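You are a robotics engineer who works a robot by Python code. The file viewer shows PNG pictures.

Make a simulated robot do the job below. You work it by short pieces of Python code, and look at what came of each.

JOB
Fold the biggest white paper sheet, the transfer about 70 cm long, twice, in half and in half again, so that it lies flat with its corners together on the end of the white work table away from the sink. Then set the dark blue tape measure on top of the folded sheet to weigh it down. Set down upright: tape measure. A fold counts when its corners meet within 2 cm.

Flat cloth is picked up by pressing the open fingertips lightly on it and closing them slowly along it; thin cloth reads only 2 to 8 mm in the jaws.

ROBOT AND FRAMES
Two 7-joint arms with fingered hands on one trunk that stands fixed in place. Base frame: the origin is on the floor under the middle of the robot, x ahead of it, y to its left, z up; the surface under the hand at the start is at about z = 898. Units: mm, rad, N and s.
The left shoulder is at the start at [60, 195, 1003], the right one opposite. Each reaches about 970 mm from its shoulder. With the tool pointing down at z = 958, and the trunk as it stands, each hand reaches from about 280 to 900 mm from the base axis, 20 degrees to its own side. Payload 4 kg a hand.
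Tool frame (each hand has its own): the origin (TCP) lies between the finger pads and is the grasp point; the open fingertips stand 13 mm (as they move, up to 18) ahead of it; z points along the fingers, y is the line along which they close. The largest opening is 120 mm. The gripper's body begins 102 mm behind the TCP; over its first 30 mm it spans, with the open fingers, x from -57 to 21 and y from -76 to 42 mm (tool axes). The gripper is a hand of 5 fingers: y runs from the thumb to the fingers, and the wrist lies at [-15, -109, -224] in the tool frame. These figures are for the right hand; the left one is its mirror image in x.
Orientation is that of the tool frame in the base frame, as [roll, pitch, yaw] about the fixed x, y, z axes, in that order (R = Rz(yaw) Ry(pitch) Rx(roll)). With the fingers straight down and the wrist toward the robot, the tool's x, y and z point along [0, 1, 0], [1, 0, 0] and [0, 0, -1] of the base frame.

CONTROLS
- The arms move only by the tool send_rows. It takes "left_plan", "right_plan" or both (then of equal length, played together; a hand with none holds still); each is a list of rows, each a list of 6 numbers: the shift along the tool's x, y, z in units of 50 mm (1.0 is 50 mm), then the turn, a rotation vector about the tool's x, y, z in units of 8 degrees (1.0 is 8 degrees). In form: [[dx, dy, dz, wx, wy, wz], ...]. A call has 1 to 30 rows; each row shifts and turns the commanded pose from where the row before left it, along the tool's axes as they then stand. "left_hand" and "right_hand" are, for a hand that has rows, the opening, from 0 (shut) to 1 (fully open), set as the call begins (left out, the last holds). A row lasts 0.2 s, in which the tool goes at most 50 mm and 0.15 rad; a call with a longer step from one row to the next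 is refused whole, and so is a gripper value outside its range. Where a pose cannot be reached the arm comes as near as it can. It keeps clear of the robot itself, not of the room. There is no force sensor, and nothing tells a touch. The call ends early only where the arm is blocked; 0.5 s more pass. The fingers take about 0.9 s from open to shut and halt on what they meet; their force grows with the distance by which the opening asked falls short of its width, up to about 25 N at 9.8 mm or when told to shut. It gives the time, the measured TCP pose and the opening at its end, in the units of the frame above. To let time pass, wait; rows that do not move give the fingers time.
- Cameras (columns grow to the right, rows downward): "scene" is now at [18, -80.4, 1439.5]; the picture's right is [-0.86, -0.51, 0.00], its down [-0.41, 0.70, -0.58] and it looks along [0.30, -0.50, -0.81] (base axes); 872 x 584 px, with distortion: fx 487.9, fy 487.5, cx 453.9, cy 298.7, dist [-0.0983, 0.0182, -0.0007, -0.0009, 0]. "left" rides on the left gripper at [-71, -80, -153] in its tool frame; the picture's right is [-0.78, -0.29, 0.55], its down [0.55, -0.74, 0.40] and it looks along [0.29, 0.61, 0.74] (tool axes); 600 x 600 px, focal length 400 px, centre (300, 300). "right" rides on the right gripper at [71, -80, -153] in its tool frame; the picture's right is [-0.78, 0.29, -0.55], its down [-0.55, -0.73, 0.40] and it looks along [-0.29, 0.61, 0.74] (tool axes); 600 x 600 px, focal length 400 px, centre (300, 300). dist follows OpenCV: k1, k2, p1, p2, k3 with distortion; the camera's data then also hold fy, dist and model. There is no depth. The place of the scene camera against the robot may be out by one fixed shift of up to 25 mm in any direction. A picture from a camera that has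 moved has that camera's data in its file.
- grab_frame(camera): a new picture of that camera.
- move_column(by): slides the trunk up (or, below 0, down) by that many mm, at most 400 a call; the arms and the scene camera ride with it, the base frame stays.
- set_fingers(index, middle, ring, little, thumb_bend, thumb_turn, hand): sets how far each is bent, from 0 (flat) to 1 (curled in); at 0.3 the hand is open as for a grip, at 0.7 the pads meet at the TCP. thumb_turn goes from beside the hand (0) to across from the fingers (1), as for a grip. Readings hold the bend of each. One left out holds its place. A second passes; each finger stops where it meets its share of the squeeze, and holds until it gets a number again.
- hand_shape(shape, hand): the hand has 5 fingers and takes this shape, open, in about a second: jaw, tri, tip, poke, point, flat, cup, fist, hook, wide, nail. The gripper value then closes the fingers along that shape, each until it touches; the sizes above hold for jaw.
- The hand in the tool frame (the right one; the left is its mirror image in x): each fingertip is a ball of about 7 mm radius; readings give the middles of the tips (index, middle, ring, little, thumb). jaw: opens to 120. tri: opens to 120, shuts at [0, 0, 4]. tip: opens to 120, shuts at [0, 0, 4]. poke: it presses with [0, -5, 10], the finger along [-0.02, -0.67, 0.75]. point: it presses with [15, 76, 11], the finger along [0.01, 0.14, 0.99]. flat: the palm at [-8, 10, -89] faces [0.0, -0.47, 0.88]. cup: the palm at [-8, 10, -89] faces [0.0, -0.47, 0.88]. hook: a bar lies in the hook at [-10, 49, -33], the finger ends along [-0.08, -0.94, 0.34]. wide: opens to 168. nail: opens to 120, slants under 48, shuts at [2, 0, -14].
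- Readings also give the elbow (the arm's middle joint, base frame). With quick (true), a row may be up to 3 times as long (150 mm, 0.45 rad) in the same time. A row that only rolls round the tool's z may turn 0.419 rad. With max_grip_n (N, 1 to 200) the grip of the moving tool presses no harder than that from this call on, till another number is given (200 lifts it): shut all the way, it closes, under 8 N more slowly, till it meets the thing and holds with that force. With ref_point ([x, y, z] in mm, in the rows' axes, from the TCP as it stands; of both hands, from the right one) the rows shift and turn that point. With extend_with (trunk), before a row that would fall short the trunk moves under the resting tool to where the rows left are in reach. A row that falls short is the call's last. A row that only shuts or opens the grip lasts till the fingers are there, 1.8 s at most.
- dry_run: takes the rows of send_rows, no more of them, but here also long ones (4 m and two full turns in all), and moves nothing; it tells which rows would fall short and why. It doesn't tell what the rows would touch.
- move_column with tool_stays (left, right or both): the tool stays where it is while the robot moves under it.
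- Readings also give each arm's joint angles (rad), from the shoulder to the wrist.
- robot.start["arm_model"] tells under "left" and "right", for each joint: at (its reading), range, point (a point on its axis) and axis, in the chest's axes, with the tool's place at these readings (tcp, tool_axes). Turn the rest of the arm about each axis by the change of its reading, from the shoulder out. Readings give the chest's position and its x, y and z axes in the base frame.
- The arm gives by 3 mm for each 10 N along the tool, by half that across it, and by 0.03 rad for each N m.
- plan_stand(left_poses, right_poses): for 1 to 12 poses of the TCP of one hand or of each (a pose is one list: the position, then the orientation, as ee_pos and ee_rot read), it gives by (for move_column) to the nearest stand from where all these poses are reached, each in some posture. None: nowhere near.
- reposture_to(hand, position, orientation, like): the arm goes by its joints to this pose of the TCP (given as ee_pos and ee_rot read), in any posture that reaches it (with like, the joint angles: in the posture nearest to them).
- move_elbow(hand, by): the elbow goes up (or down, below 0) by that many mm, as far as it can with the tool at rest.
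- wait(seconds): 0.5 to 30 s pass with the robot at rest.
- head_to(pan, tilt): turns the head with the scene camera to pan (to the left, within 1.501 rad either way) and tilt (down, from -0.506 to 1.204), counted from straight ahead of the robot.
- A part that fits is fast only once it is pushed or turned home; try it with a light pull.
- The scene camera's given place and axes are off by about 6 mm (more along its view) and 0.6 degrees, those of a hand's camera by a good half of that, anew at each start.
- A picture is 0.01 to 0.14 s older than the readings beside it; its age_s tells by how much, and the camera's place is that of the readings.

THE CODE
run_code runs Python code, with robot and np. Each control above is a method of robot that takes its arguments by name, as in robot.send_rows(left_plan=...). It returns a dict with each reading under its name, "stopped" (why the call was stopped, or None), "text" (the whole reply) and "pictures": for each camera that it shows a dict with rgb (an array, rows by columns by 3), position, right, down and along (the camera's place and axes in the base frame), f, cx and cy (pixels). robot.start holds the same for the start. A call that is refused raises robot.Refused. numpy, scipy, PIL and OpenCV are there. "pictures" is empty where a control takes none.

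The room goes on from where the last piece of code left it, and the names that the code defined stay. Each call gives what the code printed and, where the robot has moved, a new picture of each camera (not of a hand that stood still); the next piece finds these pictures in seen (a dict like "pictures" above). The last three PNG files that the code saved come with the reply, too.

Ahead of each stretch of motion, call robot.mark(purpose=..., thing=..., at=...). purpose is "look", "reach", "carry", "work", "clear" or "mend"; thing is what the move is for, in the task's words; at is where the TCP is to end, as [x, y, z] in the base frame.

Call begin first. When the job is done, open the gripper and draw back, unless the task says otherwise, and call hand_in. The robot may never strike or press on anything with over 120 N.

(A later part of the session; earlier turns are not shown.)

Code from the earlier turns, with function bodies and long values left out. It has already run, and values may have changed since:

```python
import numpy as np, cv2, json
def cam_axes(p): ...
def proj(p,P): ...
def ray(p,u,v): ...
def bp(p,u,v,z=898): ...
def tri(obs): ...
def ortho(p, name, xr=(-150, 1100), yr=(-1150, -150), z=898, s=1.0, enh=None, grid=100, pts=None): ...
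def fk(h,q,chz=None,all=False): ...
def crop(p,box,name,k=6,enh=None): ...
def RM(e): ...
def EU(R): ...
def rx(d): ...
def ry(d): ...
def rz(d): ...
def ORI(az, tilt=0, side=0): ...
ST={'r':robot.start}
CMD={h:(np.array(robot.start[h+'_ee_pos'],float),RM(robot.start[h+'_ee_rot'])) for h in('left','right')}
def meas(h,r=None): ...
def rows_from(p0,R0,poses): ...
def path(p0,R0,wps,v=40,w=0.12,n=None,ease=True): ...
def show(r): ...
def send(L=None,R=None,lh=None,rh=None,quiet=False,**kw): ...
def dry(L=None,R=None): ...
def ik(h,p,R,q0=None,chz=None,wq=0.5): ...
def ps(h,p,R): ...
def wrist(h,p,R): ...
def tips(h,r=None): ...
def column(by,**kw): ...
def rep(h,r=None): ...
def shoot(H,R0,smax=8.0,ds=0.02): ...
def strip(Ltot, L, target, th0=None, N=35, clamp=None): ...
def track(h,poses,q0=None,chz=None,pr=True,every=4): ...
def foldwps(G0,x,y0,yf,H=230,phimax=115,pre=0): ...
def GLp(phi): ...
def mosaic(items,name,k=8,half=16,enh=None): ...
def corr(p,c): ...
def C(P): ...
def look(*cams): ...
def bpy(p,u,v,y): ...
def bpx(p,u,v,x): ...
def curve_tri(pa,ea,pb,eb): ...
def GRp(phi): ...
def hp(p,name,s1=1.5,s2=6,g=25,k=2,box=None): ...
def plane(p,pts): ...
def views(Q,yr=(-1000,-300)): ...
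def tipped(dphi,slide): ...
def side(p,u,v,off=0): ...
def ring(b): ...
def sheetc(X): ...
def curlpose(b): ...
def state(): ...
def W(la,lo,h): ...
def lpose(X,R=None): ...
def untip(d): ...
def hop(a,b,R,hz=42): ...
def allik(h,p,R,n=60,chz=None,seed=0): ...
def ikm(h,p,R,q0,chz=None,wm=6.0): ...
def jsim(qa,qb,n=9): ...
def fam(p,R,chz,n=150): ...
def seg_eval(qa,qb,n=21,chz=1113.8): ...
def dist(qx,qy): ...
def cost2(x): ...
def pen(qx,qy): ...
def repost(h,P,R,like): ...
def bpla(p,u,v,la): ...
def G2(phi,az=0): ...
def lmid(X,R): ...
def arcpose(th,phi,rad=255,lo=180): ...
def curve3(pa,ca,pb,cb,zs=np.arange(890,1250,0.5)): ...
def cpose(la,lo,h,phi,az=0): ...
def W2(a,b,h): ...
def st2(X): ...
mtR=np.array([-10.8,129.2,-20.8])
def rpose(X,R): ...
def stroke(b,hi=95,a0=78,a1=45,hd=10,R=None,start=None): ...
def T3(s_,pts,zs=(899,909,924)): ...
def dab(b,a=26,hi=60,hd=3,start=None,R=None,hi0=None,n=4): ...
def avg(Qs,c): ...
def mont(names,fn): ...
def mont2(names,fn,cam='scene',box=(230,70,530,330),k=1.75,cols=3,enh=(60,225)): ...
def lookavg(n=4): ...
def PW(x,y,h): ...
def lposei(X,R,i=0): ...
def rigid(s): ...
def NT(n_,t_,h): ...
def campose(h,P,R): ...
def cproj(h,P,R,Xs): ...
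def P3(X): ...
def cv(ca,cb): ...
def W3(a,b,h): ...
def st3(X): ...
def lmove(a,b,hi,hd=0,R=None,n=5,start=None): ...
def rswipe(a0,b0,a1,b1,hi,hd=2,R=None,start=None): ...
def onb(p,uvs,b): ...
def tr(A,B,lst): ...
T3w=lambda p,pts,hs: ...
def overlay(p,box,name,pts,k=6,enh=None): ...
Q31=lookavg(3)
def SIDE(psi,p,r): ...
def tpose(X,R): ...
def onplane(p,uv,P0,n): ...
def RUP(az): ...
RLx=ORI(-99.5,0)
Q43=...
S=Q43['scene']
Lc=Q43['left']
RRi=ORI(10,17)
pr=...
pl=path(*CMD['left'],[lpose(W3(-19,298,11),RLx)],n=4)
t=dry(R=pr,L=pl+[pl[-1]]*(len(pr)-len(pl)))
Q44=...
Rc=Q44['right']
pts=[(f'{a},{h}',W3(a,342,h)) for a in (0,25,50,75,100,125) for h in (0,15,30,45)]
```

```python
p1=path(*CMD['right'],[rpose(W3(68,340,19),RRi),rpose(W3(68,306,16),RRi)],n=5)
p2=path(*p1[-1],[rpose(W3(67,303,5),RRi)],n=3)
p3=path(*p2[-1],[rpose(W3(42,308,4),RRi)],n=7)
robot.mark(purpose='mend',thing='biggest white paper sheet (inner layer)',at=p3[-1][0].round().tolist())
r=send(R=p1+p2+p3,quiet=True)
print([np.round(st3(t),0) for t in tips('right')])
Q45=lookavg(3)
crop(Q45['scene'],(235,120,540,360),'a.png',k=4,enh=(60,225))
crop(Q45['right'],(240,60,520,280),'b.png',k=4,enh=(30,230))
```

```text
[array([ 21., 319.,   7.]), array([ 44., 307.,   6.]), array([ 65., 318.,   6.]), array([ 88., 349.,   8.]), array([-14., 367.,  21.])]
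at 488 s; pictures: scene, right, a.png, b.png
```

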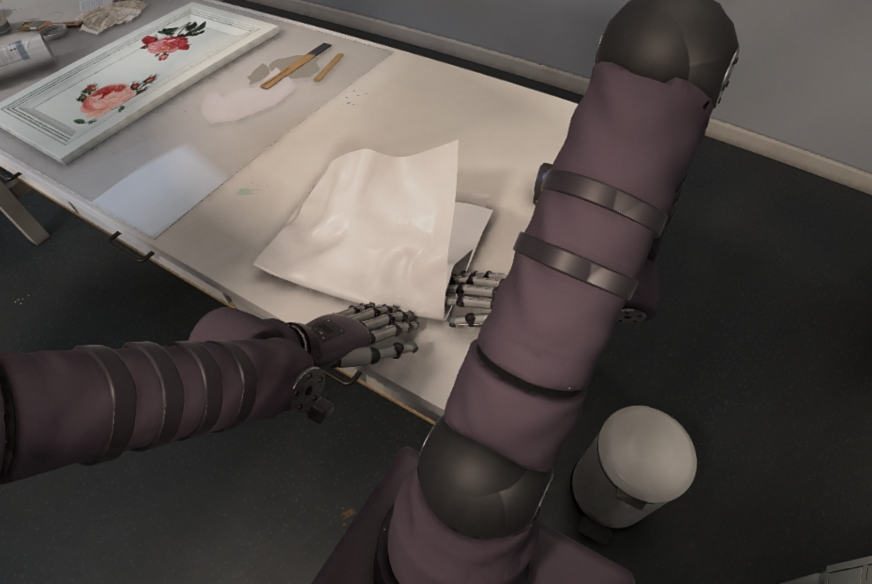

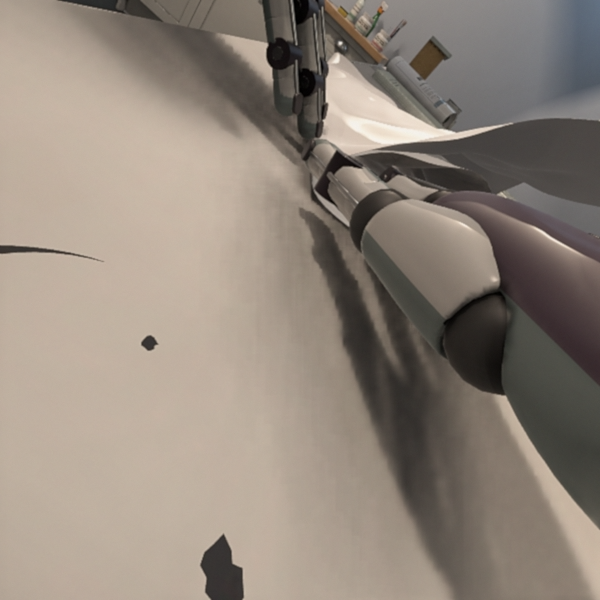

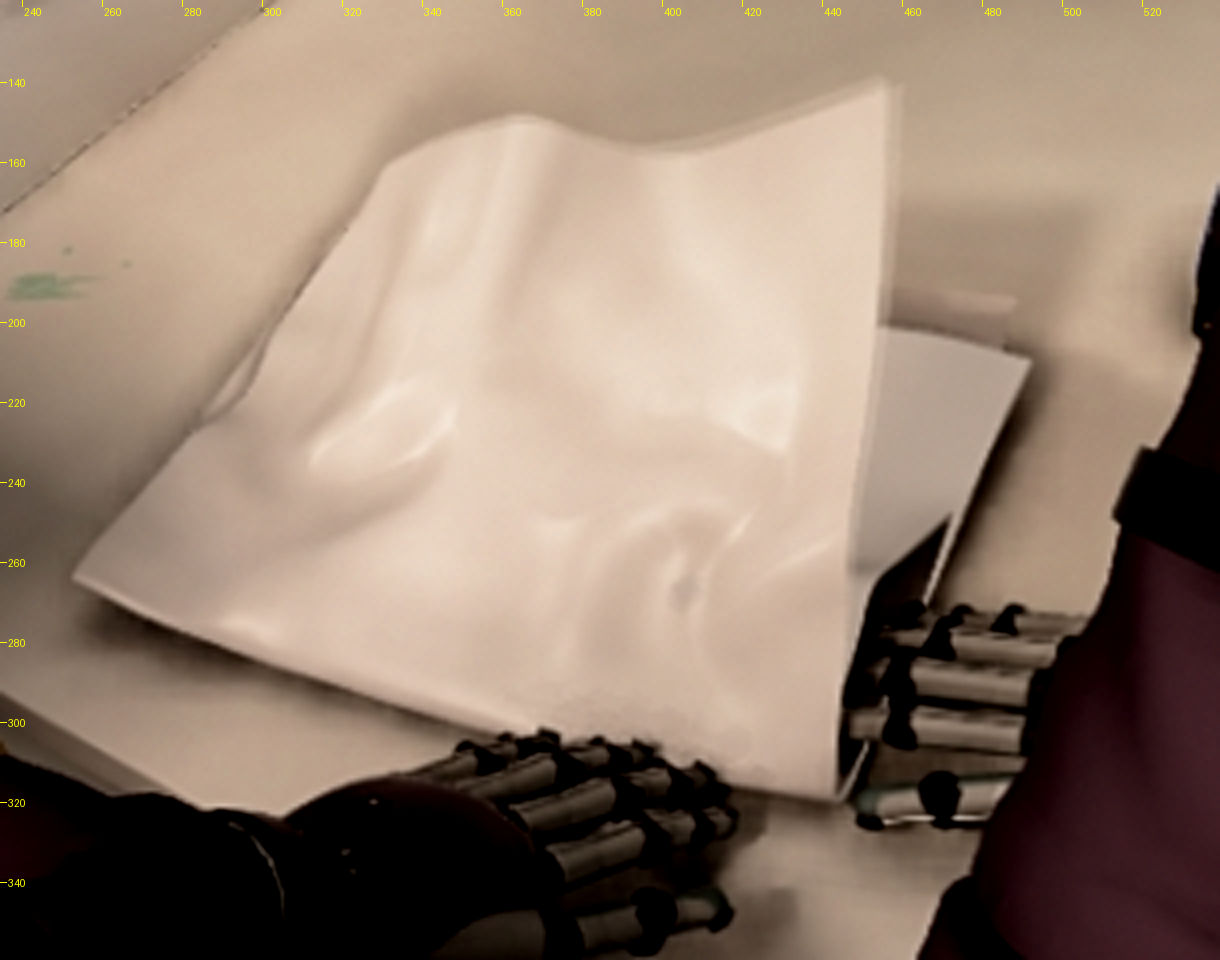

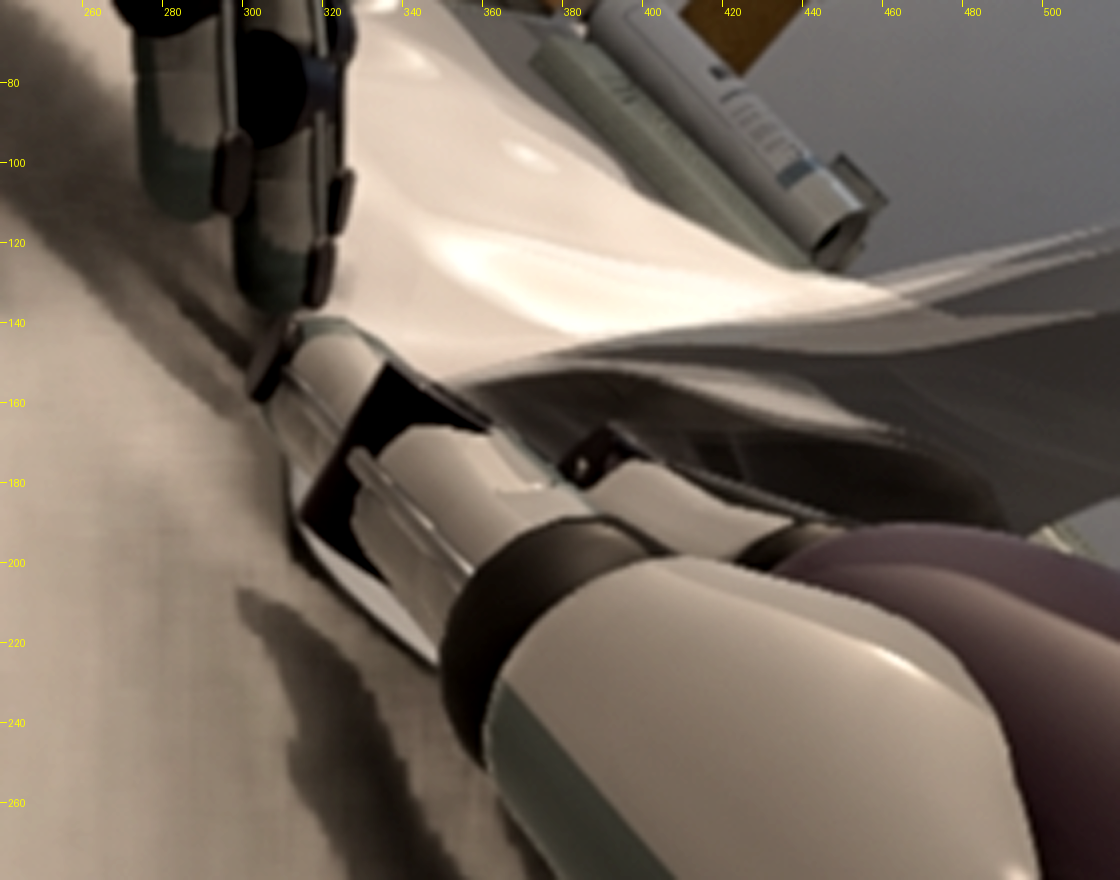

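```python
r=robot.wait(seconds=1.5); ST['r']=r
Q46=lookavg(3); S=Q46['scene']; Lc=Q46['left']
crop(S,(235,120,540,360),'a.png',k=4,enh=(60,225))
crop(S,(440,175,510,275),'b.png',k=11,enh=(40,215))
crop(Lc,(0,0,320,240),'c.png',k=4,enh=(60,240))
T3w(S,[('T1c',(488.5,194)),('T2c',(492.5,209)),('F',(445,319.5))],(5,15,25,35))
```

```text
T1c [[296.0, 327.0, 5.0], [285.0, 330.0, 15.0], [275.0, 333.0, 25.0], [264.0, 336.0, 35.0]]
T2c [[259.0, 347.0, 5.0], [249.0, 349.0, 15.0], [239.0, 352.0, 25.0], [229.0, 354.0, 35.0]]
F [[-5.0, 351.0, 5.0], [-11.0, 353.0, 15.0], [-17.0, 355.0, 25.0], [-23.0, 358.0, 35.0]]
at 490 s; pictures: scene, a.png, b.png, c.png
```

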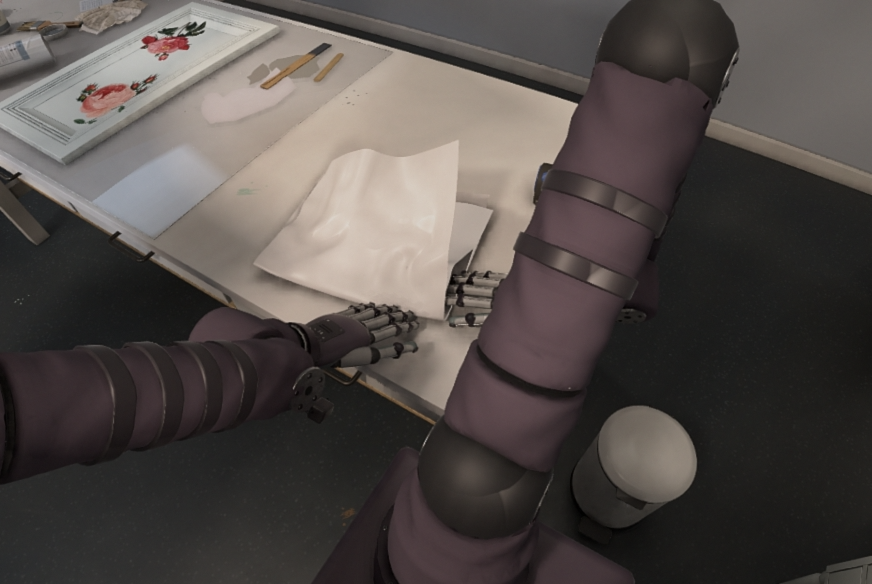

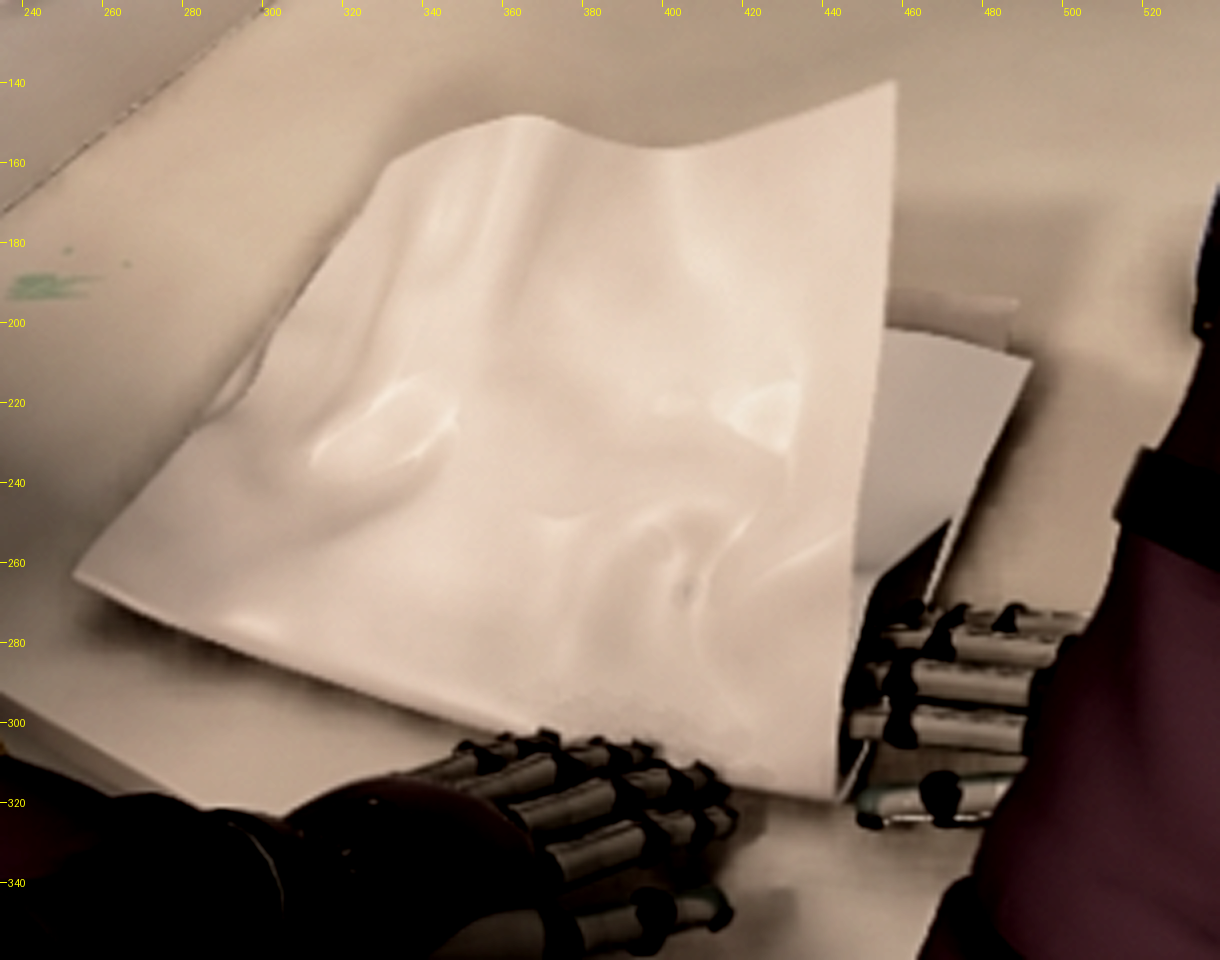

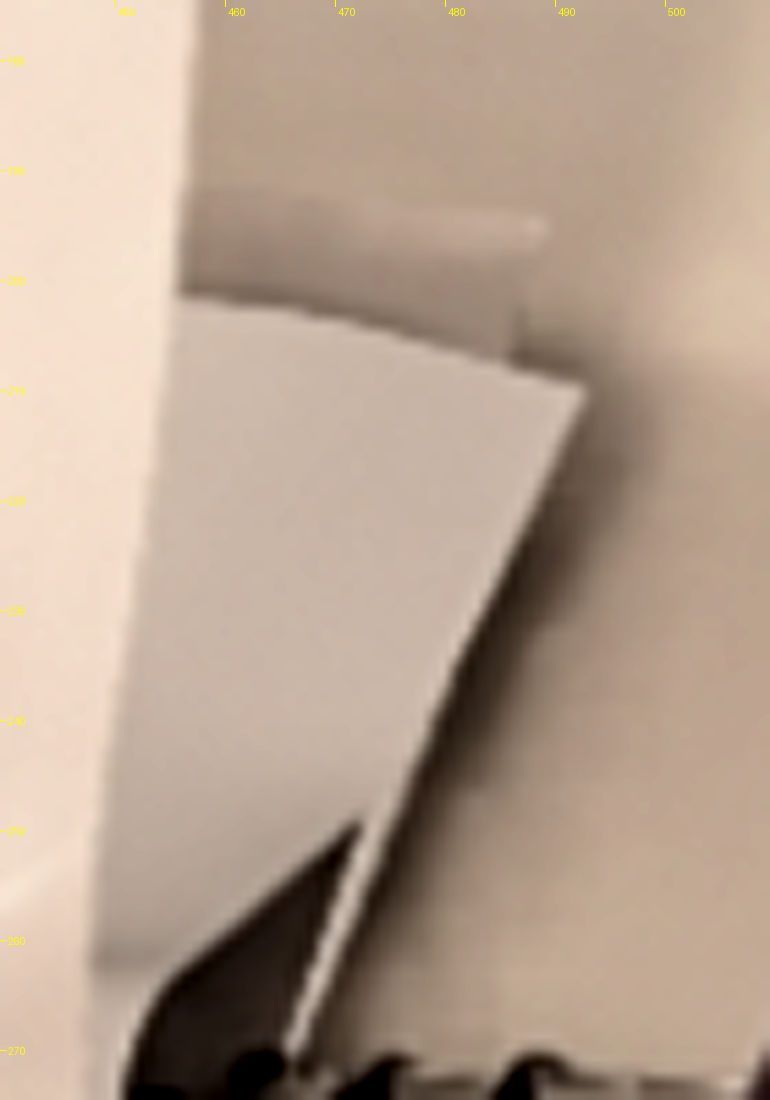

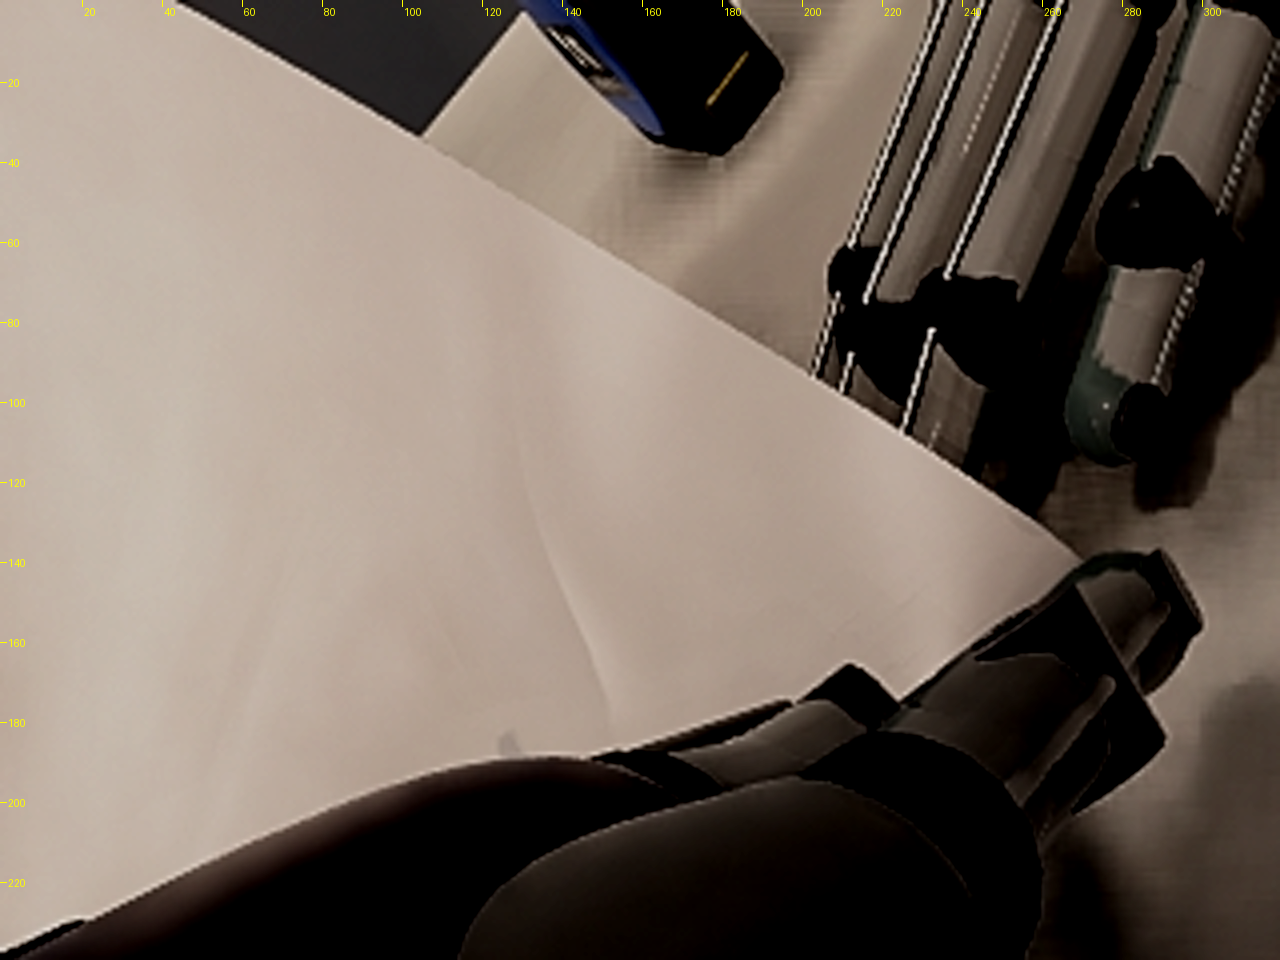

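```python
itR=np.array(ST['r']['right_fingertips'][0]); itR=np.array([11.4,116.9,-26.0])
def ripose(X,R): return (np.array(X)-R@itR,R)
RRj=ORI(27,19)
p1=path(*CMD['right'],[ripose(W3(24,316,14),ORI(18,18)),ripose(W3(19,305,14),RRj)],n=5)
p2=path(*p1[-1],[ripose(W3(4,304,13),RRj)],n=5)
pl=path(*CMD['left'],[lpose(W3(-20,302,10),RLx)],n=4)
pr=p1+p2
t=dry(R=pr,L=pl+[pl[-1]]*(len(pr)-len(pl))); print(t)
if t.startswith('every'):
    robot.mark(purpose='mend',thing='biggest white paper sheet (inner layer)',at=pr[-1][0].round().tolist())
    r=send(R=pr,L=pl,quiet=True)
    for h in ('left','right'): print([np.round(st3(t),0) for t in tips(h)])
    r=robot.wait(seconds=0.7); ST['r']=r
    Q47=lookavg(3); S=Q47['scene']
    crop(S,(235,120,540,360),'a.png',k=4,enh=(60,225))
    crop(S,(440,175,510,275),'b.png',k=11,enh=(40,215))
```

```text
every row is in reach
left fingertips at the last pose, as now bent (base frame): [[270.0, -393.0, 916.0], [291.0, -408.0, 910.0], [315.0, -402.0, 915.0], [341.0, -382.0, 930.0], [243.0, -347.0, 943.0]]
right fingertips at the last pose, as now bent (base frame): [[292.0, -434.0, 912.0], [313.0, -449.0, 909.0], [314.0, -473.0, 912.0], [297.0, -508.0, 912.0], [234.0, -425.0, 924.0]]
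[array([-40., 317.,  17.]), array([-22., 300.,  10.]), array([-24., 274.,  16.]), array([-40., 245.,  31.]), array([-91., 336.,  44.])]
[array([  4., 302.,  13.]), array([ 22., 285.,  11.]), array([ 46., 288.,  12.]), array([ 77., 310.,  13.]), array([-14., 359.,  25.])]
at 495 s; pictures: scene, right, left, a.png, b.png
```

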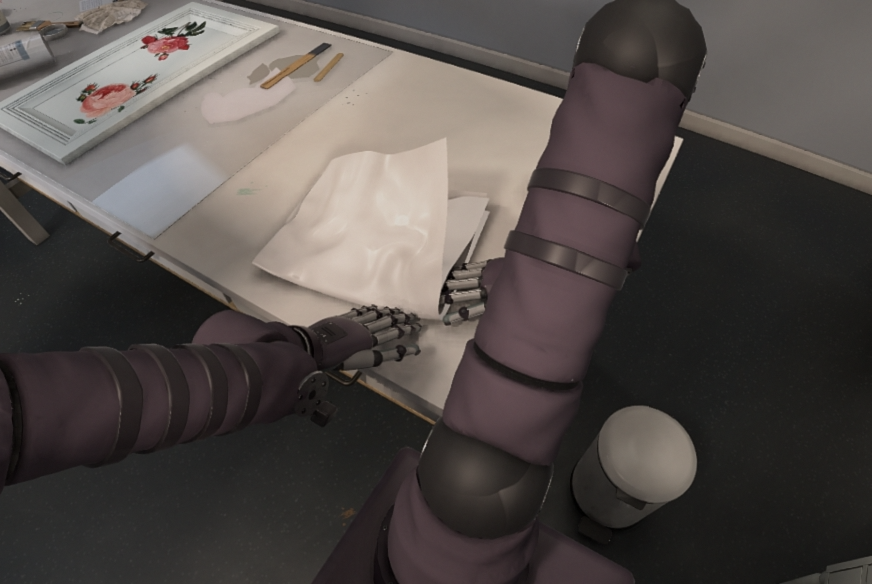

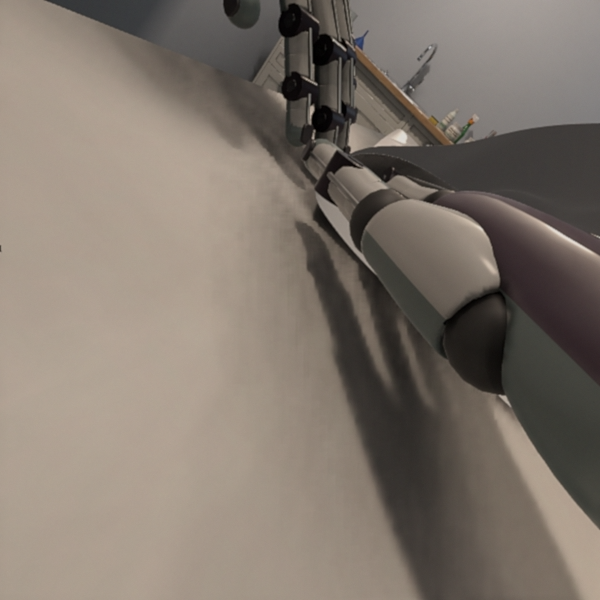

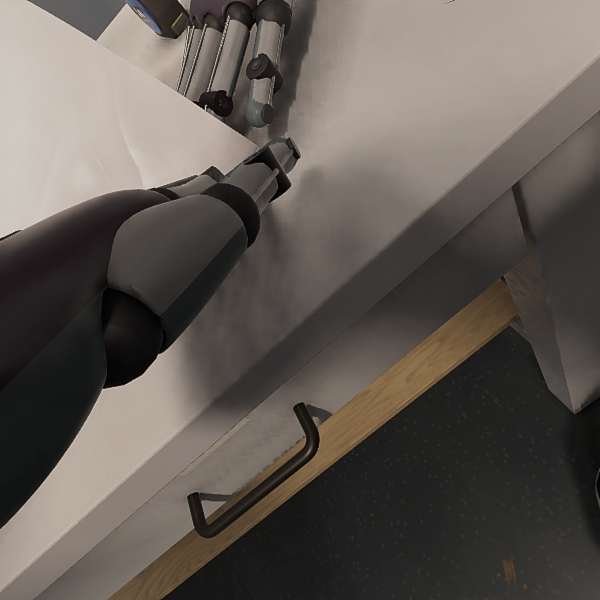

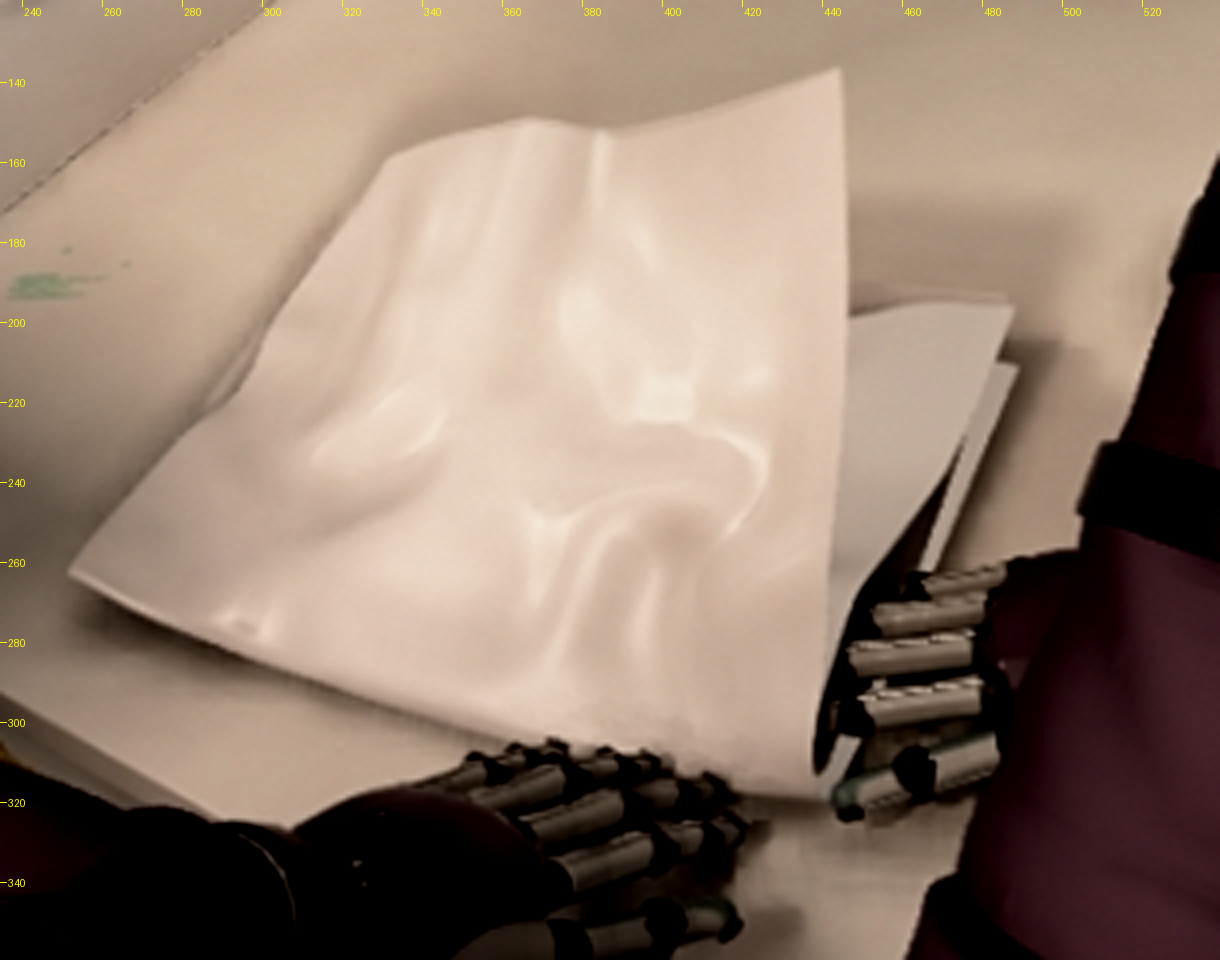

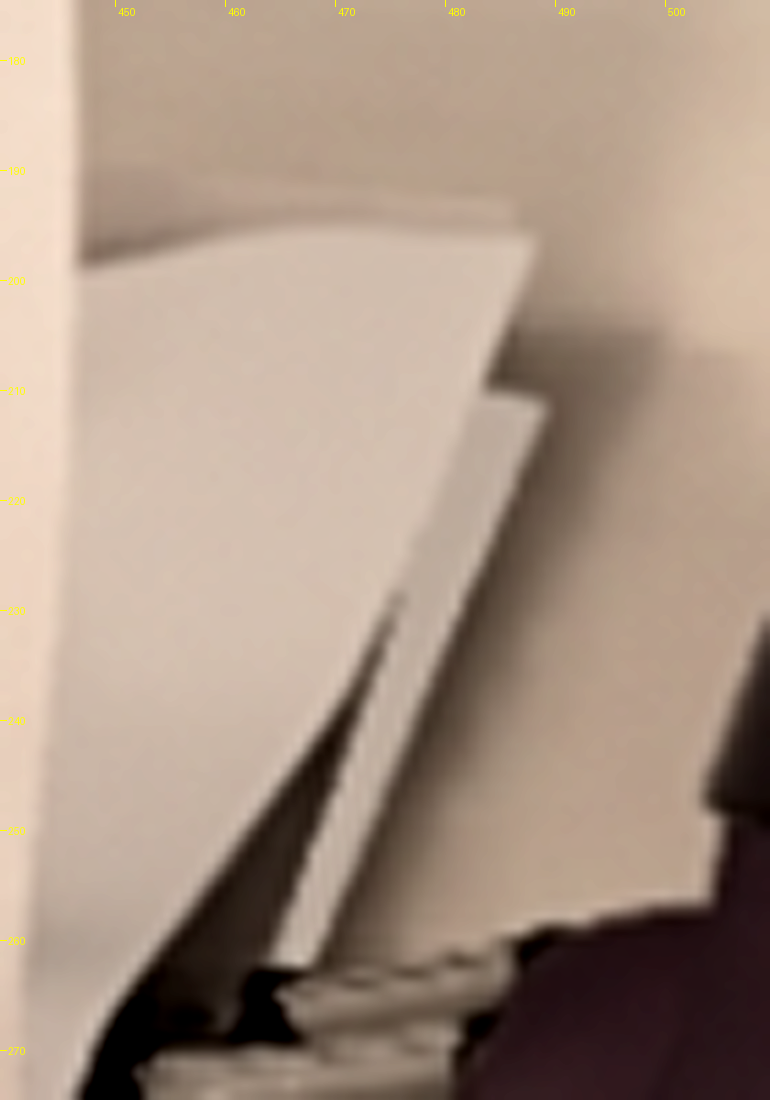

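```python
S43=Q43['scene']; S31=Q31['scene']
crop(S43,(440,135,520,225),'a.png',k=10,enh=(130,200))
crop(S,(430,125,530,225),'b.png',k=10,enh=(130,200))
print(st3(bp(S43,496,171,898)),st3(bp(S,499.5,204.5,898)))
T3w(S,[('T1c',(486,193)),('T2c',(488.3,196)),('B1c',(489.3,211)),('F',(441,319.5))],(5,15,25,35,45))
crop(Q47['right'],(280,100,600,480),'c.png',k=3,enh=(20,230))
```

```text
[374.6 318.8  -1. ] [281.8 354.1  -1. ]
T1c [[297.0, 322.0, 5.0], [286.0, 324.0, 15.0], [276.0, 327.0, 25.0], [265.0, 330.0, 35.0], [254.0, 333.0, 45.0]]
T2c [[291.0, 328.0, 5.0], [280.0, 331.0, 15.0], [269.0, 334.0, 25.0], [259.0, 337.0, 35.0], [248.0, 339.0, 45.0]]
B1c [[252.0, 343.0, 5.0], [242.0, 345.0, 15.0], [232.0, 348.0, 25.0], [222.0, 350.0, 35.0], [212.0, 353.0, 45.0]]
F [[-7.0, 344.0, 5.0], [-13.0, 347.0, 15.0], [-19.0, 349.0, 25.0], [-25.0, 352.0, 35.0], [-31.0, 354.0, 45.0]]
at 495 s; pictures: a.png, b.png, c.png
```

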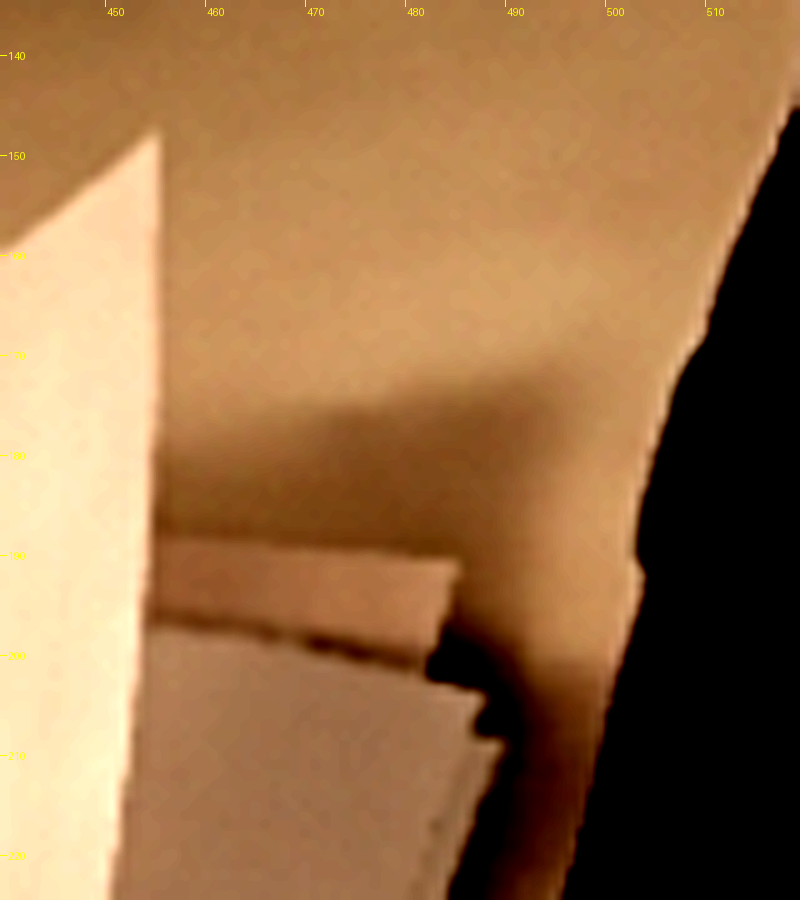

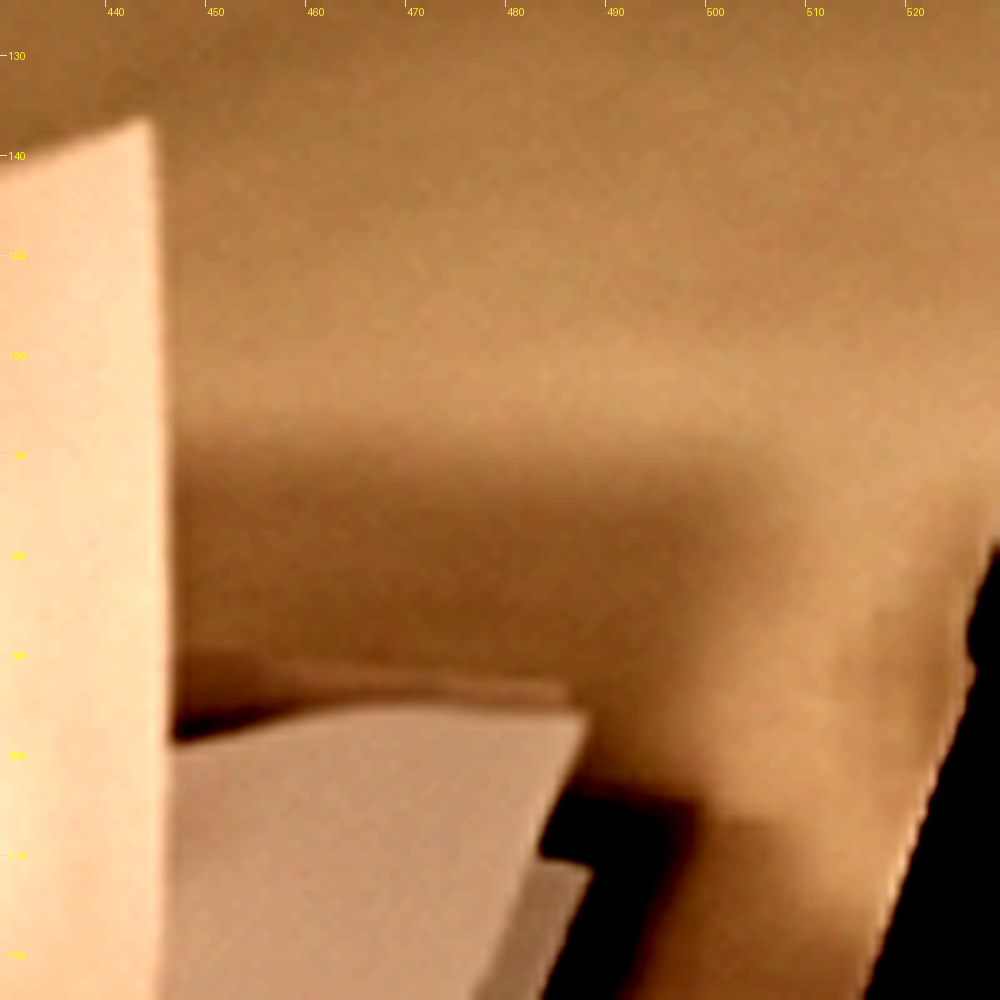

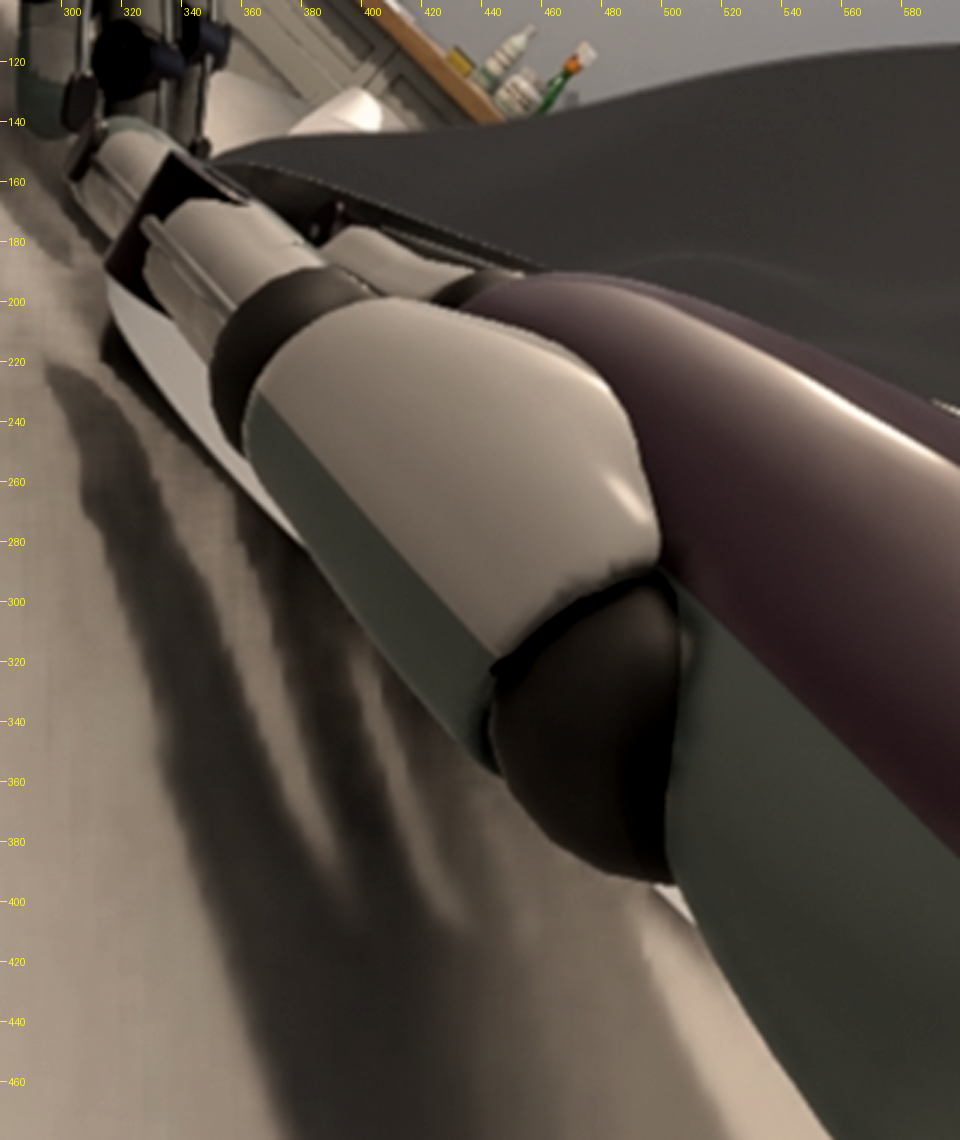

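```python
RRs=ORI(0,-3,0)
for s in (10,-10):
    R=ORI(0,-3,s); print(s,[(R@np.array(t)-R@mtR).round().tolist() for t in ([11.4,116.9,-26.0],[-33.7,118.4,-25.1],[-57.1,94.2,-40.4],[45.7,76.5,-53.1])])
out=path(*CMD['right'],[ripose(W3(22,312,15),RRj),ripose(W3(45,385,20),RRj)],v=20)
RLm=ORI(-66,10)
print(len(out))
```

```text
10 [[-12.0, 21.0, 10.0], [-11.0, -23.0, 1.0], [-34.0, -49.0, 13.0], [-50.0, 50.0, 44.0]]
-10 [[-12.0, 23.0, 2.0], [-10.0, -22.0, 9.0], [-34.0, -42.0, 29.0], [-51.0, 61.0, 25.0]]
6
at 495 s; pictures: none, as the robot has not moved
```

```python
RRs=ORI(0,-3,7)
ov=path(*out[-1],[rpose(W3(95,425,110),ORI(18,12,2)),rpose(W3(170,370,222),ORI(8,4,5)),rpose(W3(228,230,228),RRs),rpose(W3(232,112,135),RRs)],v=44)
pr=out+ov
pl=[CMD['left']]*2+path(*CMD['left'],[lpose(W3(-34,285,50),RLx),lpose(W3(70,130,125),ORI(-80,8)),lpose(W3(214,40,100),RLm)],v=40)
n=max(len(pl),len(pr)); t=dry(R=pr+[pr[-1]]*(n-len(pr)),L=pl+[pl[-1]]*(n-len(pl))); print(len(pl),len(pr),t)
if t.startswith('every'):
    robot.mark(purpose='mend',thing='biggest white paper sheet (open end)',at=pr[-1][0].round().tolist())
    r=send(R=pr,L=pl,quiet=True)
    for h in ('left','right'): print([np.round(st3(t),0) for t in tips(h)])
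    Q48=lookavg(3); S=Q48['scene']
    crop(S,(235,100,540,360),'a.png',k=4,enh=(60,225))
```

```text
13 21 every row is in reach
left fingertips at the last pose, as now bent (base frame): [[563.0, -591.0, 1004.0], [589.0, -592.0, 1000.0], [606.0, -573.0, 1003.0], [615.0, -540.0, 1013.0], [514.0, -564.0, 1023.0]]
right fingertips at the last pose, as now bent (base frame): [[508.0, -605.0, 1042.0], [519.0, -626.0, 1033.0], [510.0, -649.0, 1036.0], [482.0, -673.0, 1045.0], [469.0, -574.0, 1076.0]]
[array([205.,  62., 102.]), array([212.,  38.,  98.]), array([195.,  18., 101.]), array([164.,   3., 111.]), array([170., 107., 121.])]
[array([209., 120., 145.]), array([232., 115., 136.]), array([253., 127., 138.]), array([271., 159., 148.]), array([172., 155., 179.])]
at 503 s; pictures: scene, right, left, a.png
```

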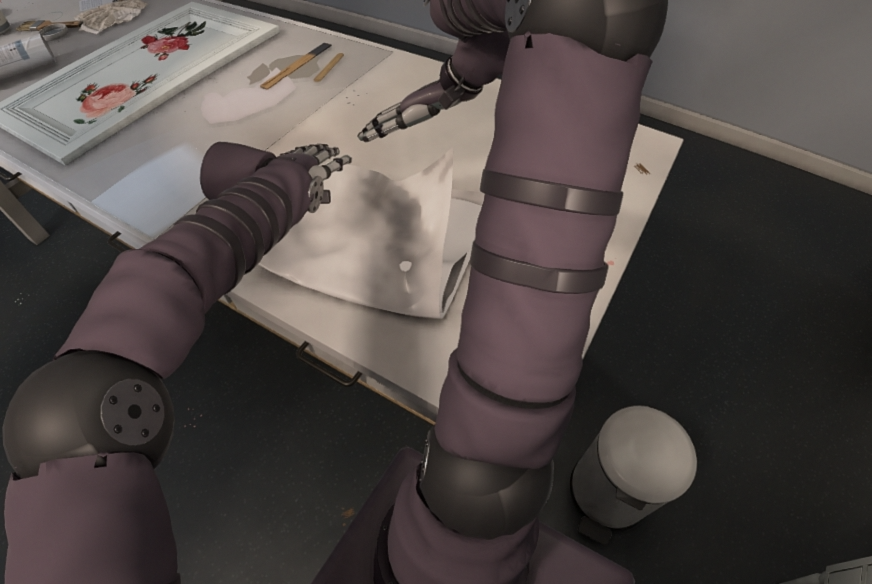

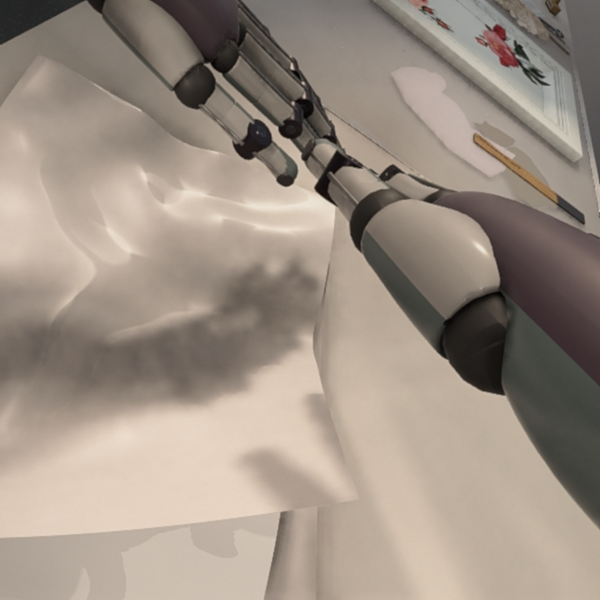

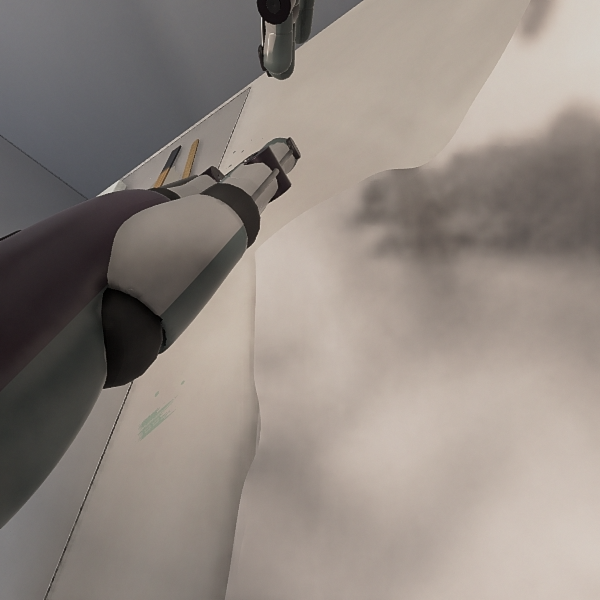

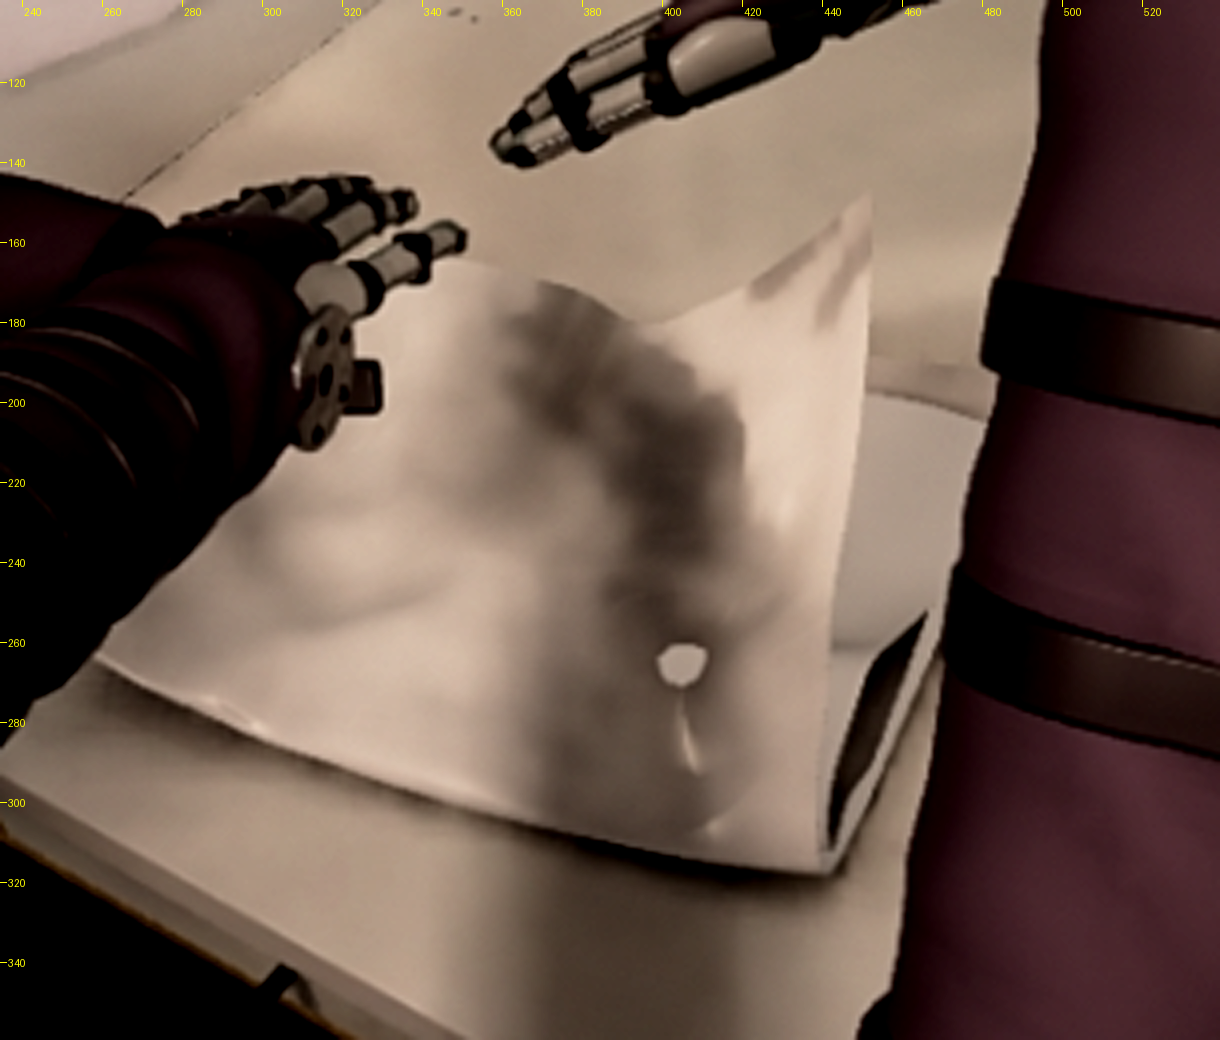

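```python
Rc=Q48['right'];Lc=Q48['left']
crop(Rc,(240,170,400,600),'a.png',k=3,enh=(110,235))
tr(Lc,Rc,[('B',(254,253),(335,205))])
tr(S,Rc,[('B2c',(452,148),(359,498))])
T3w(Rc,[('T2e',(280,512)),('T2e2',(266,598)),('T1e',(316,506)),('T1e2',(318,598)),('valley',(314,350)),('edge',(327,280))],(5,15,25,40))
```

```text
B [246.6   6.4  29.6] [[3.3, 0.7], [1.4, -2.4]]
B2c [215.2 280.7 159.1] [[0.1, -0.0], [-0.2, -0.4]]
T2e [[252.0, 278.0, 5.0], [248.0, 279.0, 15.0], [243.0, 280.0, 25.0], [237.0, 281.0, 40.0]]
T2e2 [[252.0, 326.0, 5.0], [248.0, 325.0, 15.0], [244.0, 324.0, 25.0], [237.0, 323.0, 40.0]]
T1e [[278.0, 270.0, 5.0], [273.0, 271.0, 15.0], [268.0, 272.0, 25.0], [260.0, 274.0, 40.0]]
T1e2 [[288.0, 322.0, 5.0], [282.0, 321.0, 15.0], [277.0, 320.0, 25.0], [269.0, 319.0, 40.0]]
valley [[258.0, 154.0, 5.0], [254.0, 160.0, 15.0], [249.0, 165.0, 25.0], [243.0, 172.0, 40.0]]
edge [[260.0, 80.0, 5.0], [256.0, 88.0, 15.0], [251.0, 96.0, 25.0], [244.0, 108.0, 40.0]]
at 503 s; pictures: a.png
```

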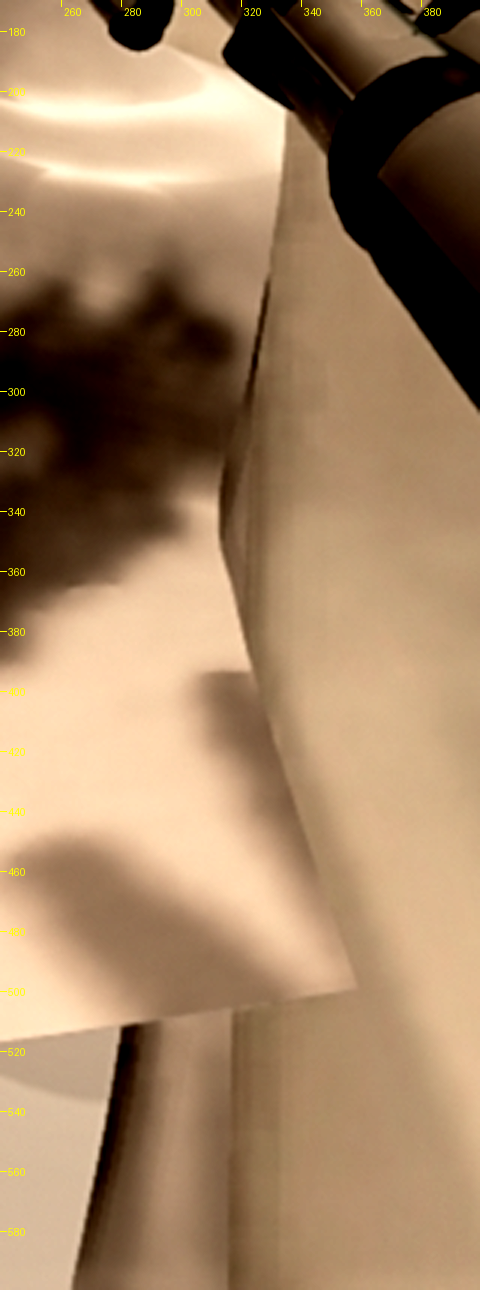

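```python
pl=path(*CMD['left'],[lpose(W3(218,35,50),RLm),lpose(W3(223,33,-2),RLm)],n=7)
pr=[CMD['right']]*3+path(*CMD['right'],[rpose(W3(229,116,60),RRs),rpose(W3(231,122,4),RRs)],n=8)
robot.mark(purpose='work',thing='biggest white paper sheet (open end)',at=pr[-1][0].round().tolist())
r=send(R=pr,L=pl,quiet=True)
for h in ('left','right'): print([np.round(st3(t),0) for t in tips(h)])
Q49=lookavg(3); S=Q49['scene']
crop(S,(235,100,540,360),'a.png',k=4,enh=(60,225))
```

```text
[array([216.,  55.,   9.]), array([224.,  30.,   8.]), array([207.,   9.,   8.]), array([175.,  -5.,  18.]), array([180.,  99.,  28.])]
[array([208., 131.,  13.]), array([231., 122.,   6.]), array([251., 137.,   6.]), array([270., 169.,  16.]), array([170., 165.,  46.])]
at 507 s; pictures: scene, right, left, a.png
```

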